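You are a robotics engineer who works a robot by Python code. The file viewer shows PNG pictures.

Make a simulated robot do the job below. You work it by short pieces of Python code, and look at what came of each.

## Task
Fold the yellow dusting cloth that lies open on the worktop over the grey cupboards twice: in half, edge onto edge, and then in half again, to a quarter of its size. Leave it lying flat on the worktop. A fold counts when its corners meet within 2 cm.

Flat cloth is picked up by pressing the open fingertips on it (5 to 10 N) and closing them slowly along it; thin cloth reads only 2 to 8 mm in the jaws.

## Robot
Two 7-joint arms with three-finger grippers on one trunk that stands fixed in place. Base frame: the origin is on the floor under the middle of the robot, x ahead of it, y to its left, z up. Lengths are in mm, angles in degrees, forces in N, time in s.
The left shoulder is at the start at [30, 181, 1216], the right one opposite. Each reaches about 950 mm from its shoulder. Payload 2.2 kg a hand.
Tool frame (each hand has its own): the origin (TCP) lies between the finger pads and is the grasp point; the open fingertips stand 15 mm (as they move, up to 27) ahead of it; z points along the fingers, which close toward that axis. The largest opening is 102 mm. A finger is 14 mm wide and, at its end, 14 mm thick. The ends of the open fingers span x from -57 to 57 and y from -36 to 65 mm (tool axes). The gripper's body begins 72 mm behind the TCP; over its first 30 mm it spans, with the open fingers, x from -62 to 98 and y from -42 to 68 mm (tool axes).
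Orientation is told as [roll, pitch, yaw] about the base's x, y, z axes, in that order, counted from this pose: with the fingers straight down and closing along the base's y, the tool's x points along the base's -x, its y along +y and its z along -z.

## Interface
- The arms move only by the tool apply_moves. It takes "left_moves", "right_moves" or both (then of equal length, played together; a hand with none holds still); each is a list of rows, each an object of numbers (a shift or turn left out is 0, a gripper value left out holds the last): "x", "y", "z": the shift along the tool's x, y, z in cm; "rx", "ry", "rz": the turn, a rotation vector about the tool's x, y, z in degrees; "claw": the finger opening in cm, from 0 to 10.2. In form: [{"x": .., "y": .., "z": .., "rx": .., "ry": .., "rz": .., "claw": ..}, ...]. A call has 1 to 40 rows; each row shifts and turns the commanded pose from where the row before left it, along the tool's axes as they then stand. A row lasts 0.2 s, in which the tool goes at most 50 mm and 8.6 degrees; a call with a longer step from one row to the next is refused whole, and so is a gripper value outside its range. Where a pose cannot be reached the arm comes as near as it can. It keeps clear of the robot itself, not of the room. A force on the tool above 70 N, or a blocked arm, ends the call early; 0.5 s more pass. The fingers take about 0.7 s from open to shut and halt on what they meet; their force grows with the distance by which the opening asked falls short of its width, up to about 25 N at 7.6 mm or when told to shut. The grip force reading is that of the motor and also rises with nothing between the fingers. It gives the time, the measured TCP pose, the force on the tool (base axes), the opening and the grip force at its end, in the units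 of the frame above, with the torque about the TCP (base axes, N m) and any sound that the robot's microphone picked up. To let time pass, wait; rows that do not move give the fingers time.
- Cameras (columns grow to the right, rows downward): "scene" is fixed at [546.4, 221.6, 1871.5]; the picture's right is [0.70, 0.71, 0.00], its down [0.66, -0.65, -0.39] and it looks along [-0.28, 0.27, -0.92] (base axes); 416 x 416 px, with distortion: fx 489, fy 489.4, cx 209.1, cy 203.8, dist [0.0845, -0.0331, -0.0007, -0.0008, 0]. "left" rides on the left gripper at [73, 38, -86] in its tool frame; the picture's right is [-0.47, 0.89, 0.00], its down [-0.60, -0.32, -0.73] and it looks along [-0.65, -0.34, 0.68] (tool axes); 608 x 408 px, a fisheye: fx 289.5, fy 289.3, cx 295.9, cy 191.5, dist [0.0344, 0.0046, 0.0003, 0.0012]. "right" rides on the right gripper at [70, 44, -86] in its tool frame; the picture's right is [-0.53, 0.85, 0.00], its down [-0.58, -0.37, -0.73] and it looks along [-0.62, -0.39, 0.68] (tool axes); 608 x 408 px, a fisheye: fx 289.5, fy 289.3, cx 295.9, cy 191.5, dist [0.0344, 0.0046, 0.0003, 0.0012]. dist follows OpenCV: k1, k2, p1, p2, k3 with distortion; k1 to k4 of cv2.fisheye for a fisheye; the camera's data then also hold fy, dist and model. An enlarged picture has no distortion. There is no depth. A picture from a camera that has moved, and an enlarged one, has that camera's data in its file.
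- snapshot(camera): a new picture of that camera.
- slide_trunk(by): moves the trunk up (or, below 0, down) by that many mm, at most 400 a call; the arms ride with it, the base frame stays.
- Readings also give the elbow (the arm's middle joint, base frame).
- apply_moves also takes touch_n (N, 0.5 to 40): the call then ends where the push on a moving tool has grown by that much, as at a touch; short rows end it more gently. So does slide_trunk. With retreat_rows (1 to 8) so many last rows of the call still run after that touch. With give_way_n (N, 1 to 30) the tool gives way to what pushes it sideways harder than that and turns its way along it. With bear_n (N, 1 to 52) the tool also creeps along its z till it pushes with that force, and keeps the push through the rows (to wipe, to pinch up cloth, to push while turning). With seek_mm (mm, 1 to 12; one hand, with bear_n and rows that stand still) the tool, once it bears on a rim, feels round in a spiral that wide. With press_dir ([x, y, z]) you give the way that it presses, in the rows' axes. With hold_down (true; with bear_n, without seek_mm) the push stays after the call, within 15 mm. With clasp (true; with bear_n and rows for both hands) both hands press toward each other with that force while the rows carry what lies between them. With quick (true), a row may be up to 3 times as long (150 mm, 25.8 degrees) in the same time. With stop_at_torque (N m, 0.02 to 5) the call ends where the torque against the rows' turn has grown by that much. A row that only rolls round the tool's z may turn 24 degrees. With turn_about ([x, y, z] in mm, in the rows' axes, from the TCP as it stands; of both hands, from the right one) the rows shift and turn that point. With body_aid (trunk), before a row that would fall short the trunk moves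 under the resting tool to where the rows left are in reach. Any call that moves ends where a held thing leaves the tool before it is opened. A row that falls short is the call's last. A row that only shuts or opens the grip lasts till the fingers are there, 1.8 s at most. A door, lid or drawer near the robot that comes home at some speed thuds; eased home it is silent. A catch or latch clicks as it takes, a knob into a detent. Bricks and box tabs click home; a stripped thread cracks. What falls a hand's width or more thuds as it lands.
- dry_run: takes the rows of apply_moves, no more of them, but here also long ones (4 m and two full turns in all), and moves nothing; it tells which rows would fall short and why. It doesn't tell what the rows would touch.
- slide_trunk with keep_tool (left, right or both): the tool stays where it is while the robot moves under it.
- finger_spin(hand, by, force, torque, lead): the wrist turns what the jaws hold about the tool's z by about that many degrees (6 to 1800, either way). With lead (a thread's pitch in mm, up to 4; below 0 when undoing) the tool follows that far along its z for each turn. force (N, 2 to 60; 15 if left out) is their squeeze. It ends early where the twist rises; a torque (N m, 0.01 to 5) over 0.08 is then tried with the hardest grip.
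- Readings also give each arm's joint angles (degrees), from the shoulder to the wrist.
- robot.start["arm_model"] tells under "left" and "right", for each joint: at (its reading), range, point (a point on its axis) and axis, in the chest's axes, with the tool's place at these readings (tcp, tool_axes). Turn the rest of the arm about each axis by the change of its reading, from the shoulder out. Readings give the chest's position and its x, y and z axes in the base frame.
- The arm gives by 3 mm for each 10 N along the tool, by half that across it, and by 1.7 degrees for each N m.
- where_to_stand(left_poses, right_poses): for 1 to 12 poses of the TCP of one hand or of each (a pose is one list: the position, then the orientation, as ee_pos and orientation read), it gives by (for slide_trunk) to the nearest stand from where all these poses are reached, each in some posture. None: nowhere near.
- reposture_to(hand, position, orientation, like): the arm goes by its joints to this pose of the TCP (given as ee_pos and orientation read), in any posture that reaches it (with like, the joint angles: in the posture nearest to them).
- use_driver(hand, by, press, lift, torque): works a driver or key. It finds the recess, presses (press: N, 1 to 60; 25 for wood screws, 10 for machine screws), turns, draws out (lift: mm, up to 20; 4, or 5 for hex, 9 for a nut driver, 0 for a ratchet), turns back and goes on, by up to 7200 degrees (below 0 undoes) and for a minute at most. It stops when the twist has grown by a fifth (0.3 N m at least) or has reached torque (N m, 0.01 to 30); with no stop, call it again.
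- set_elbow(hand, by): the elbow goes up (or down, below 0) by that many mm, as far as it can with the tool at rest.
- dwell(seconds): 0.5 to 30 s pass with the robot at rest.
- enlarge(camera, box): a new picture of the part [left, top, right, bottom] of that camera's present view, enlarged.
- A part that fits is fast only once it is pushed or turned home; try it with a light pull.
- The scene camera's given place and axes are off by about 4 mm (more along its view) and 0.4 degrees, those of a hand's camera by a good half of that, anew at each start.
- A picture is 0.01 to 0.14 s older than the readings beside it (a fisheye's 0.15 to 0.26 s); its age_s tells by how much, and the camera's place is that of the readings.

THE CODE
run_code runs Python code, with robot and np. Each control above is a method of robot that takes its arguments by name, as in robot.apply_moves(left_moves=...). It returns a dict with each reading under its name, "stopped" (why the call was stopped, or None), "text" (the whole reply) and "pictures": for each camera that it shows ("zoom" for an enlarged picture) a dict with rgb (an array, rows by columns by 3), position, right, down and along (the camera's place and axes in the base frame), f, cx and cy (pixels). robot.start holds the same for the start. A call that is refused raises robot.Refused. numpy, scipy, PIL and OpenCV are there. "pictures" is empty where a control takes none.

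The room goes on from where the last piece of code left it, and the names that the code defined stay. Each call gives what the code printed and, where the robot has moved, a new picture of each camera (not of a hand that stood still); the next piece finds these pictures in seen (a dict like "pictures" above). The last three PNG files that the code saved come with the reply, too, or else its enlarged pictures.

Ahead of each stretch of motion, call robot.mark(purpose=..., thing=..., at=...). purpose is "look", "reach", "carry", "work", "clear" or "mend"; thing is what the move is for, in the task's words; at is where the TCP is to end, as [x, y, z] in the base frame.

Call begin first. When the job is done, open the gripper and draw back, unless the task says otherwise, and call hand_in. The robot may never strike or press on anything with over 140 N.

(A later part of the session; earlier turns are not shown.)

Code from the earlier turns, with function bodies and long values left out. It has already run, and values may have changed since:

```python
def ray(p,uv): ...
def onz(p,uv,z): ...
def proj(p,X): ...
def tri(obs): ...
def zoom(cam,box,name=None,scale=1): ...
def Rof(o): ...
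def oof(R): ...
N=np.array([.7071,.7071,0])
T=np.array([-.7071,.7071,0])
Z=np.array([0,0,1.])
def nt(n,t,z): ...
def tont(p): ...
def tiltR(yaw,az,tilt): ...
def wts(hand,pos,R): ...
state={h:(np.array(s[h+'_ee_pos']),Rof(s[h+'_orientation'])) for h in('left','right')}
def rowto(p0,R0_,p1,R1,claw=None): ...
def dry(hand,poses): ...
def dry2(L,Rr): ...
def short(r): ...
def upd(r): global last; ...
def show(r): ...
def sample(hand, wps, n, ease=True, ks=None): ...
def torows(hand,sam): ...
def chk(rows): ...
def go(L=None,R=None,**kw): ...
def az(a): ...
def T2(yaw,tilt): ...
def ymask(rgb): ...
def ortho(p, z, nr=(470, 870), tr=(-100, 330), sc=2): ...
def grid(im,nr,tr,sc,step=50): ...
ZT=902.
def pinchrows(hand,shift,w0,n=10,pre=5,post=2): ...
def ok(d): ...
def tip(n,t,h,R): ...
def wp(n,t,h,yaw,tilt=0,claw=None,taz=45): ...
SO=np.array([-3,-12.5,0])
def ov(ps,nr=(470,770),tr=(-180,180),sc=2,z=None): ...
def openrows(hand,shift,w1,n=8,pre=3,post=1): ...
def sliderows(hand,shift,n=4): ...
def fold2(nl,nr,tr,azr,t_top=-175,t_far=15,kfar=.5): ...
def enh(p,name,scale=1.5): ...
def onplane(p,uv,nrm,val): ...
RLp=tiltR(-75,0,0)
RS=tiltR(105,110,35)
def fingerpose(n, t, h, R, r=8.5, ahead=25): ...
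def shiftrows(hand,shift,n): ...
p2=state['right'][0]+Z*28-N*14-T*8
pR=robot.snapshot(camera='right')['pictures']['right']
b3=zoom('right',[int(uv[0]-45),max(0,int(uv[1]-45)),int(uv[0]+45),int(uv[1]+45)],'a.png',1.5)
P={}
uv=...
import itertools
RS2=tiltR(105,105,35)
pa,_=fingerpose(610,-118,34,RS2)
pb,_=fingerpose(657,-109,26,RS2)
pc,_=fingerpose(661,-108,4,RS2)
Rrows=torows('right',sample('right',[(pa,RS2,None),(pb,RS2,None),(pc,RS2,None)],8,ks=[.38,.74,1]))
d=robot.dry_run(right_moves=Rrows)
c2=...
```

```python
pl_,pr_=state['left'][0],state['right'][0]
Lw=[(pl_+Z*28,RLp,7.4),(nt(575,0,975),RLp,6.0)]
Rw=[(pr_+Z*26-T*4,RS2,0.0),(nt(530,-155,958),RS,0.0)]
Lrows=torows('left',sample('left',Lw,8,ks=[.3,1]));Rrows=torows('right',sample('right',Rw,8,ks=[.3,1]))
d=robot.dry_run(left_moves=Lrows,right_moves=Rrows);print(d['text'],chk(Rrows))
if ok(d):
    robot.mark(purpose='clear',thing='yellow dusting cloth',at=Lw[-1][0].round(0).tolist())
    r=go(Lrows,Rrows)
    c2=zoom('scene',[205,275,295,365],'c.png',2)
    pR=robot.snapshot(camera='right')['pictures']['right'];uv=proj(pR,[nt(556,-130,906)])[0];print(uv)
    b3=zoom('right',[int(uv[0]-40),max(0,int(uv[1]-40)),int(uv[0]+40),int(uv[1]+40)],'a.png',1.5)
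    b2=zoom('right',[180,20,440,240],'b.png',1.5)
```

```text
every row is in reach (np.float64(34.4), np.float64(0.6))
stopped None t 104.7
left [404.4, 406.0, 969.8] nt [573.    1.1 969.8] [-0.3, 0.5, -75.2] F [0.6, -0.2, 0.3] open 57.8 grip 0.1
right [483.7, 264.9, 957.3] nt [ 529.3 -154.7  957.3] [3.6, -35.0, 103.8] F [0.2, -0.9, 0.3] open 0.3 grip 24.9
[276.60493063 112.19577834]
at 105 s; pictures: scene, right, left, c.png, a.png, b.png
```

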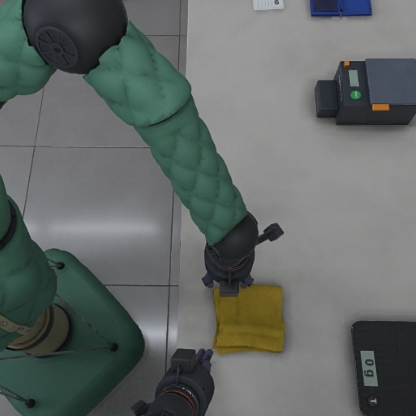

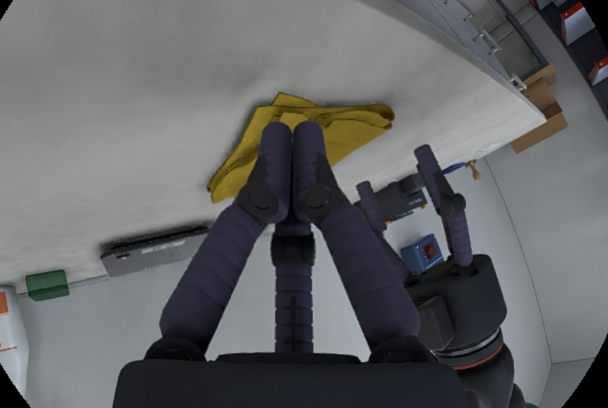

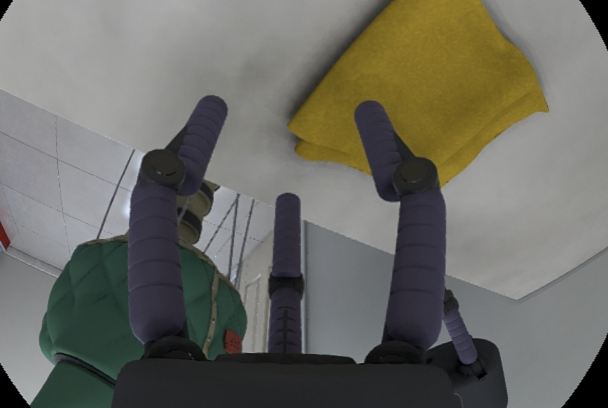

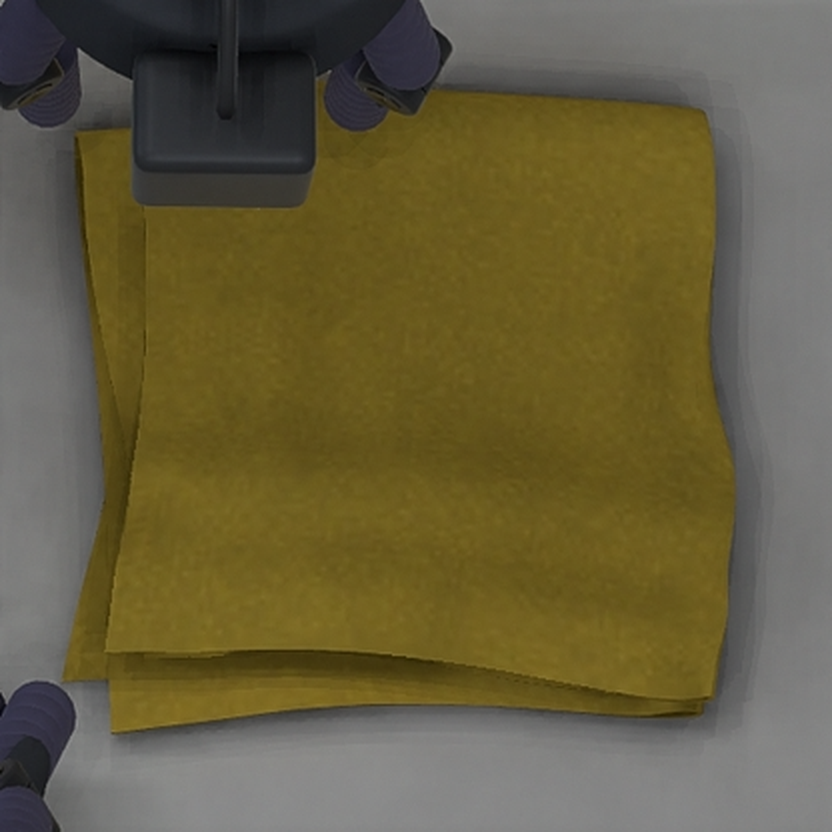

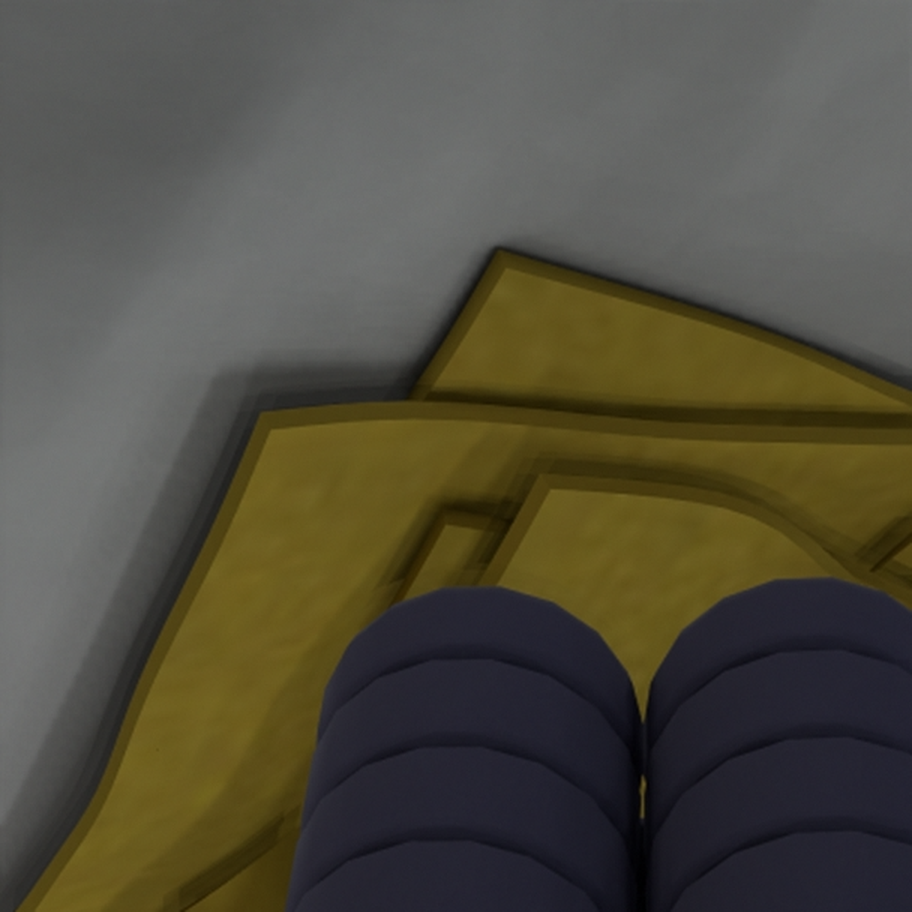

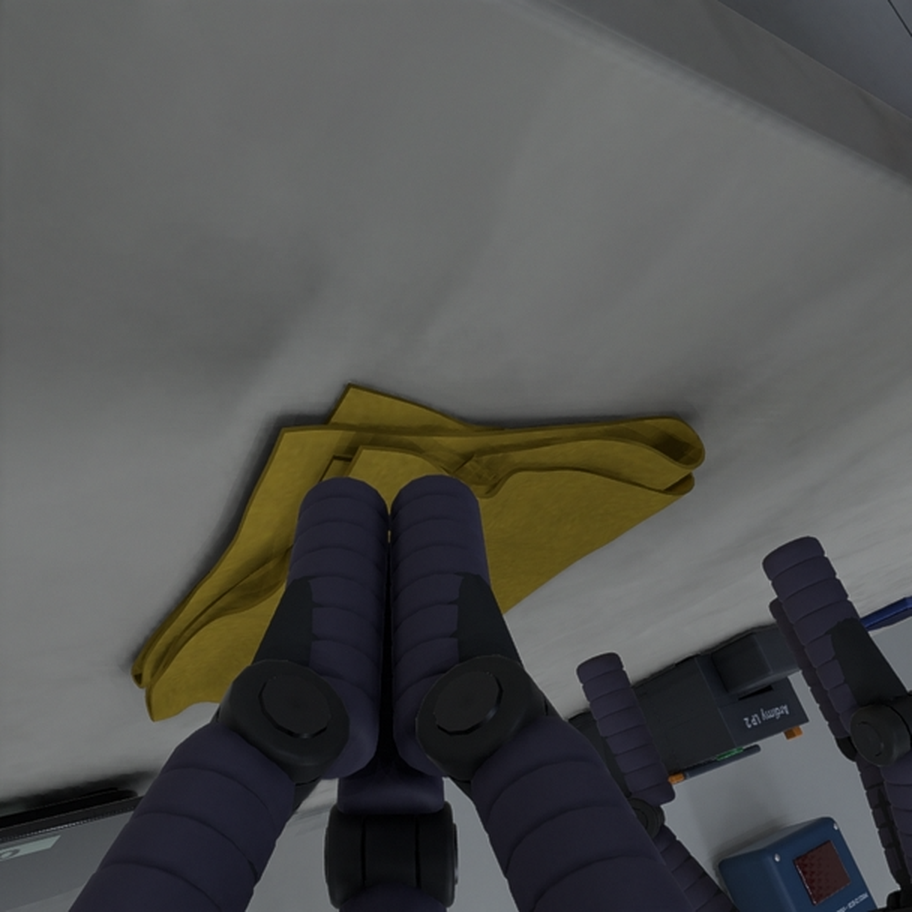

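```python
cs=dict(c2);cs['position']=c2['position']+nt(*SO)
P={}
for nm,ub,uc in (('C',(267,420),(111,733)),('D',(502,259),(63,681)),('A',(545,481),(105,652))):
    X,e=tri([(b3,np.array(ub)/1.5),(cs,np.array(uc)/2)]);P[nm]=tont(X);print(nm,P[nm].round(1),np.round(e,1))
for zz in (905.5,906.5,907.5):
    P['B']=tont(onz(b3,np.array([(445,518)])/1.5,zz))[0]+np.array([.5,-.5,0]);print('B',P['B'].round(1),{x+y:round(float(np.linalg.norm(P[x]-P[y])),1) for x,y in itertools.combinations('ABCD',2)})
print('near fold loop top',tont(onplane(b2,np.array([(692,482),(700,455),(490,497)])/1.5,N,561)).round(1))
print('strip',(tont(onz(c2,np.array([(82,220),(145,220),(88,290),(146,290),(77,132)])/2,ZT+6))+SO).round(1))
c4=zoom('scene',[210,325,250,365],'c.png',2)
```

```text
C [ 554.2 -143.5  903.8] [0.3 0.3]
D [ 544.3 -132.9  900.8] [0.3 0.3]
A [ 553.  -128.   908.1] [0.2 0.2]
B [ 560.6 -129.9  905.5] {'AB': 8.2, 'AC': 16.1, 'AD': 12.4, 'BC': 15.0, 'BD': 17.2, 'CD': 14.8}
B [ 559.1 -131.1  906.5] {'AB': 7.1, 'AC': 16.1, 'AD': 12.4, 'BC': 13.6, 'BD': 16.0, 'CD': 14.8}
B [ 557.7 -132.3  907.5] {'AB': 6.4, 'AC': 16.1, 'AD': 12.4, 'BC': 12.3, 'BD': 15.0, 'CD': 14.8}
near fold loop top [[561.   -8.6 912. ]
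 [561.    2.4 902.8]
 [561.  -90.1 915. ]]
strip [[548.1 -39.1 908. ]
 [561.5 -39.1 908. ]
 [549.4 -54.  908. ]
 [561.7 -53.9 908. ]
 [547.  -20.2 908. ]]
at 105 s; pictures: c.png
```

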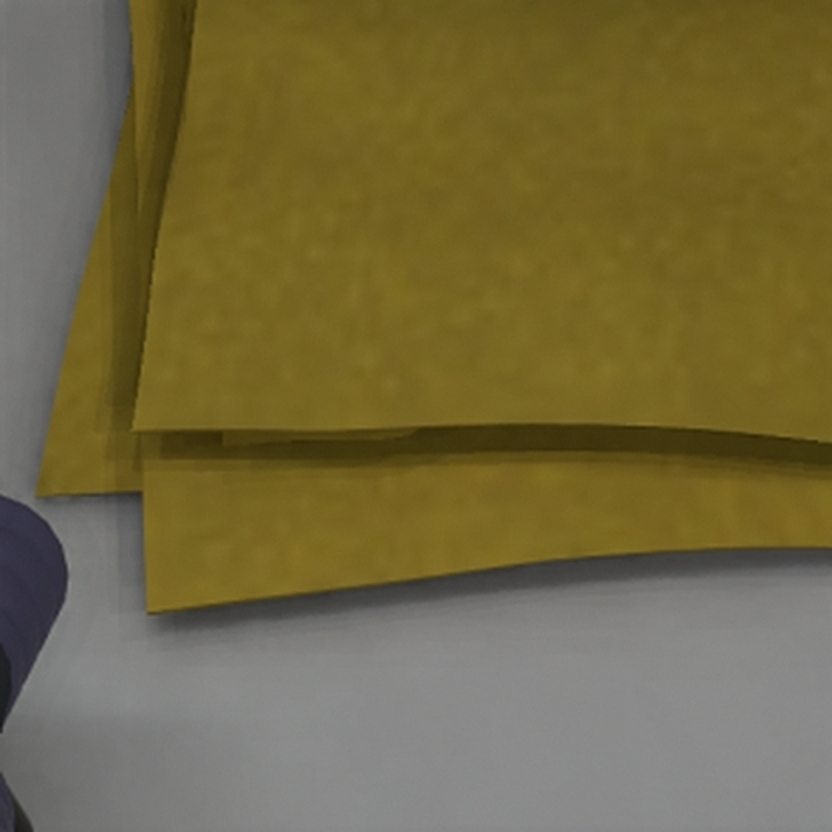

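```python
Lw=[(nt(520,110,1070),tiltR(-60,0,0),10.0)]
Rw=[(nt(440,-250,1070),tiltR(105,110,10),10.0)]
Lrows=torows('left',sample('left',Lw,8));Rrows=torows('right',sample('right',Rw,8))
d=robot.dry_run(left_moves=Lrows,right_moves=Rrows);print(d['text'],chk(Lrows),chk(Rrows))
if ok(d):
    robot.mark(purpose='clear',thing='yellow dusting cloth',at=Lw[-1][0].round(0).tolist())
    r=go(Lrows,Rrows)
    c2=zoom('scene',[205,275,295,365],'c.png',2)
    pR=robot.snapshot(camera='right')['pictures']['right'];uv=proj(pR,[nt(600,-85,906)])[0];print(uv)
    b3=zoom('right',[int(uv[0]-80),max(0,int(uv[1]-80)),int(uv[0]+80),int(uv[1]+80)],'a.png',1.5)
    c4=zoom('scene',[210,325,250,365],'b.png',2)
```

```text
every row is in reach (np.float64(23.3), np.float64(2.3)) (np.float64(25.6), np.float64(3.7))
stopped None t 106.8
left [289.9, 444.6, 1071.0] nt [ 519.4  109.4 1071. ] [0.2, 0.1, -60.0] F [-0.9, -0.5, -0.3] open 97.5 grip 0.0
right [487.4, 134.9, 1069.5] nt [ 440.  -249.3 1069.5] [0.7, -9.8, 105.1] F [0.7, 0.1, 0.6] open 98.2 grip 0.1
[335.00088049 177.46218203]
at 107 s; pictures: scene, right, left, c.png, a.png, b.png
```

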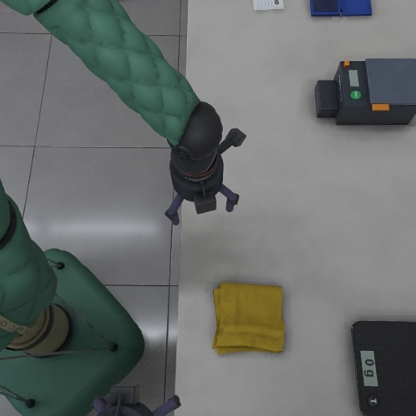

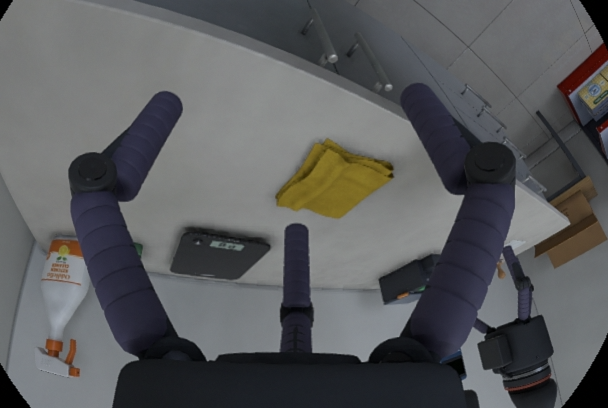

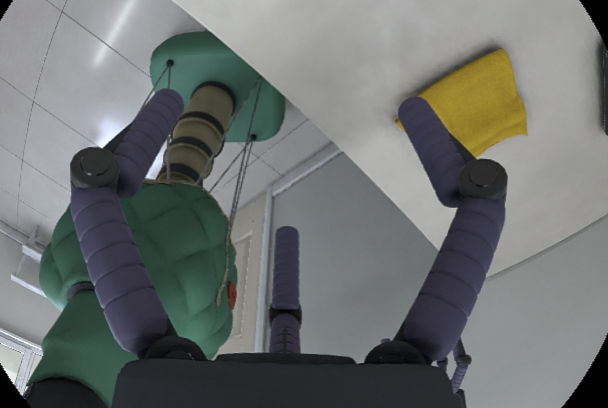

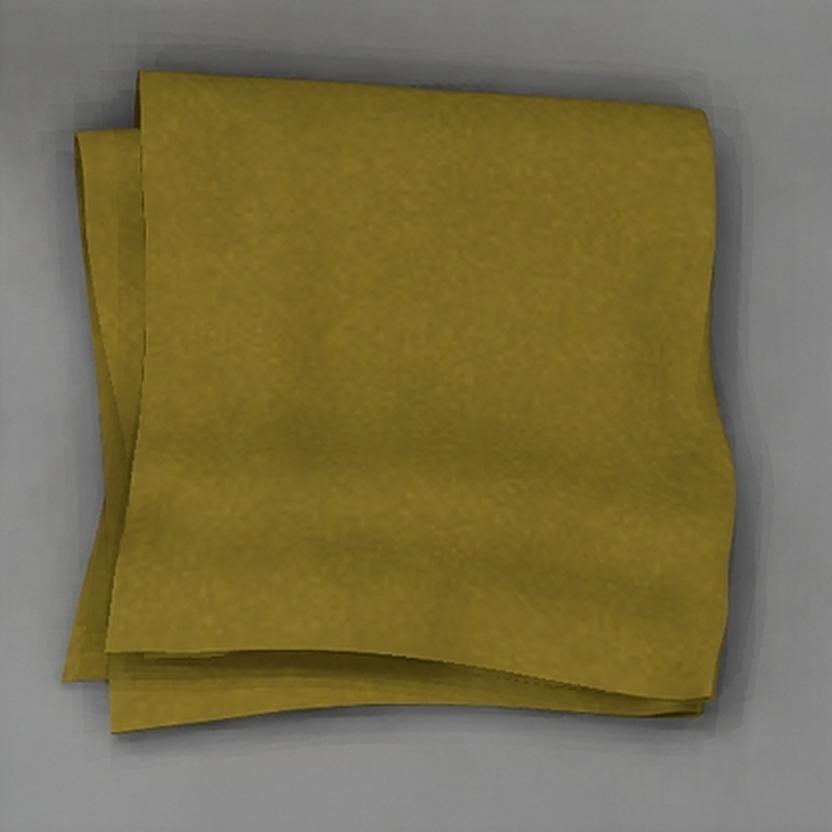

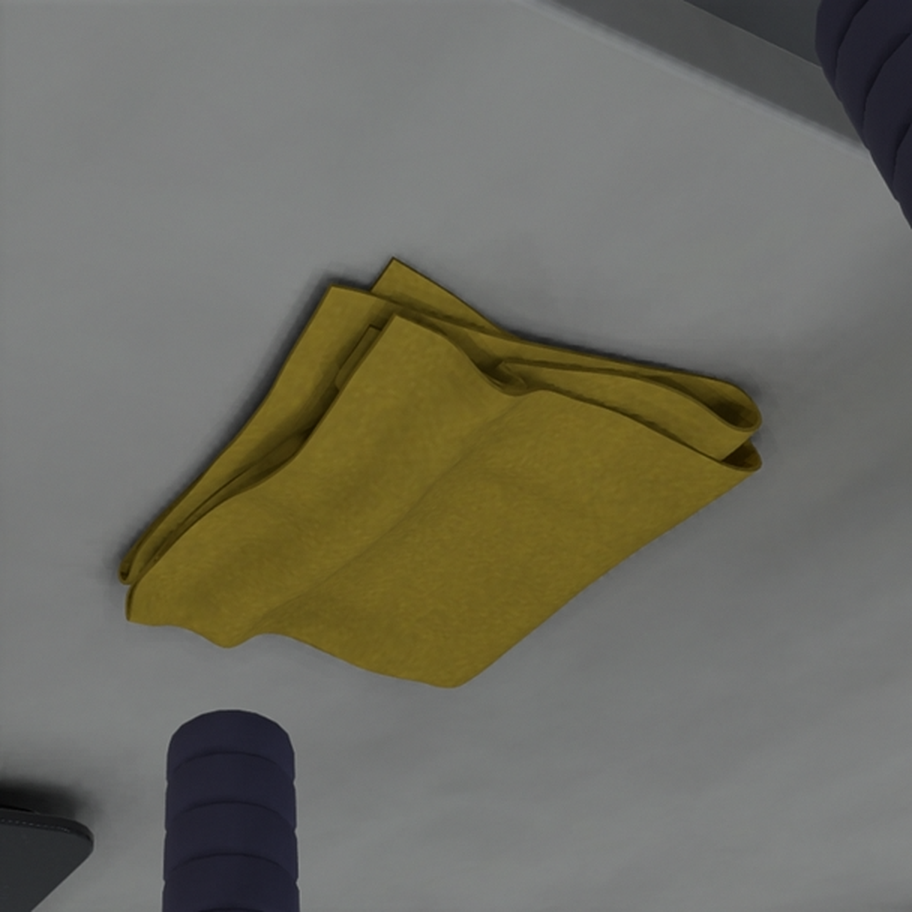

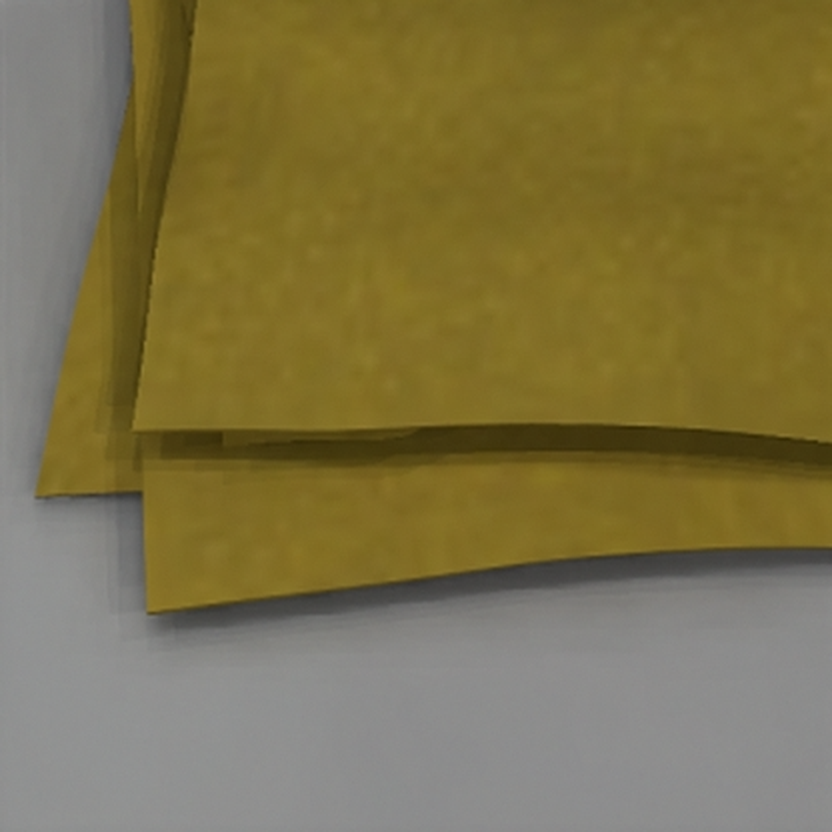

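```python
cs=dict(c2);cs['position']=c2['position']+nt(*SO);cs4=dict(c4);cs4['position']=c4['position']+nt(*SO)
P={}
for nm,ub,uc in (('C',(331,287),(148,612)),('D',(393,260),(36,496)),('A',(396,315),(132,430)),('B',(370,327),(222,444))):
    X,e=tri([(b3,np.array(ub)/1.5),(cs4,np.array(uc)/2)]);P[nm]=tont(X);print(nm,P[nm].round(1),np.round(e,1))
print({x+y:round(float(np.linalg.norm(P[x]-P[y])),1) for x,y in itertools.combinations('ABCD',2)})
for nm,ub,uc in (('ridge far',(228,648),(735,478)),('ridge near',(518,396),(134,478)),('fold far',(458,687),(707,112)),('fold near',(760,468),(140,72)),('top far corner',(127,620),(711,697)),('low far corner',(120,580),(705,713))):
    X,e=tri([(b3,np.array(ub)/1.5),(cs,np.array(uc)/2)]);print(nm,tont(X).round(1),np.round(e,1))
```

```text
C [ 554.5 -143.9  904.8] [0. 0.]
D [ 544.3 -133.4  901.9] [0. 0.]
A [ 553.  -128.4  909.1] [0. 0.]
B [ 561.3 -129.3  905.8] [0.1 0.1]
{'AB': 9.0, 'AC': 16.2, 'AD': 12.4, 'BC': 16.2, 'BD': 17.9, 'CD': 14.9}
ridge far [685.5 -96.3 912.9] [3.9 3.9]
ridge near [558.1 -93.7 918.2] [1.2 1.2]
fold far [682.8 -17.6 913.4] [1.8 1.8]
fold near [560.7  -8.6 913.5] [0.4 0.4]
top far corner [ 675.9 -137.7  917.9] [0.4 0.4]
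low far corner [ 676.3 -139.1  904.7] [0.1 0.1]
at 107 s; pictures: none, as the robot has not moved
```

Request:
hand_in()

```text
Handed in.
```

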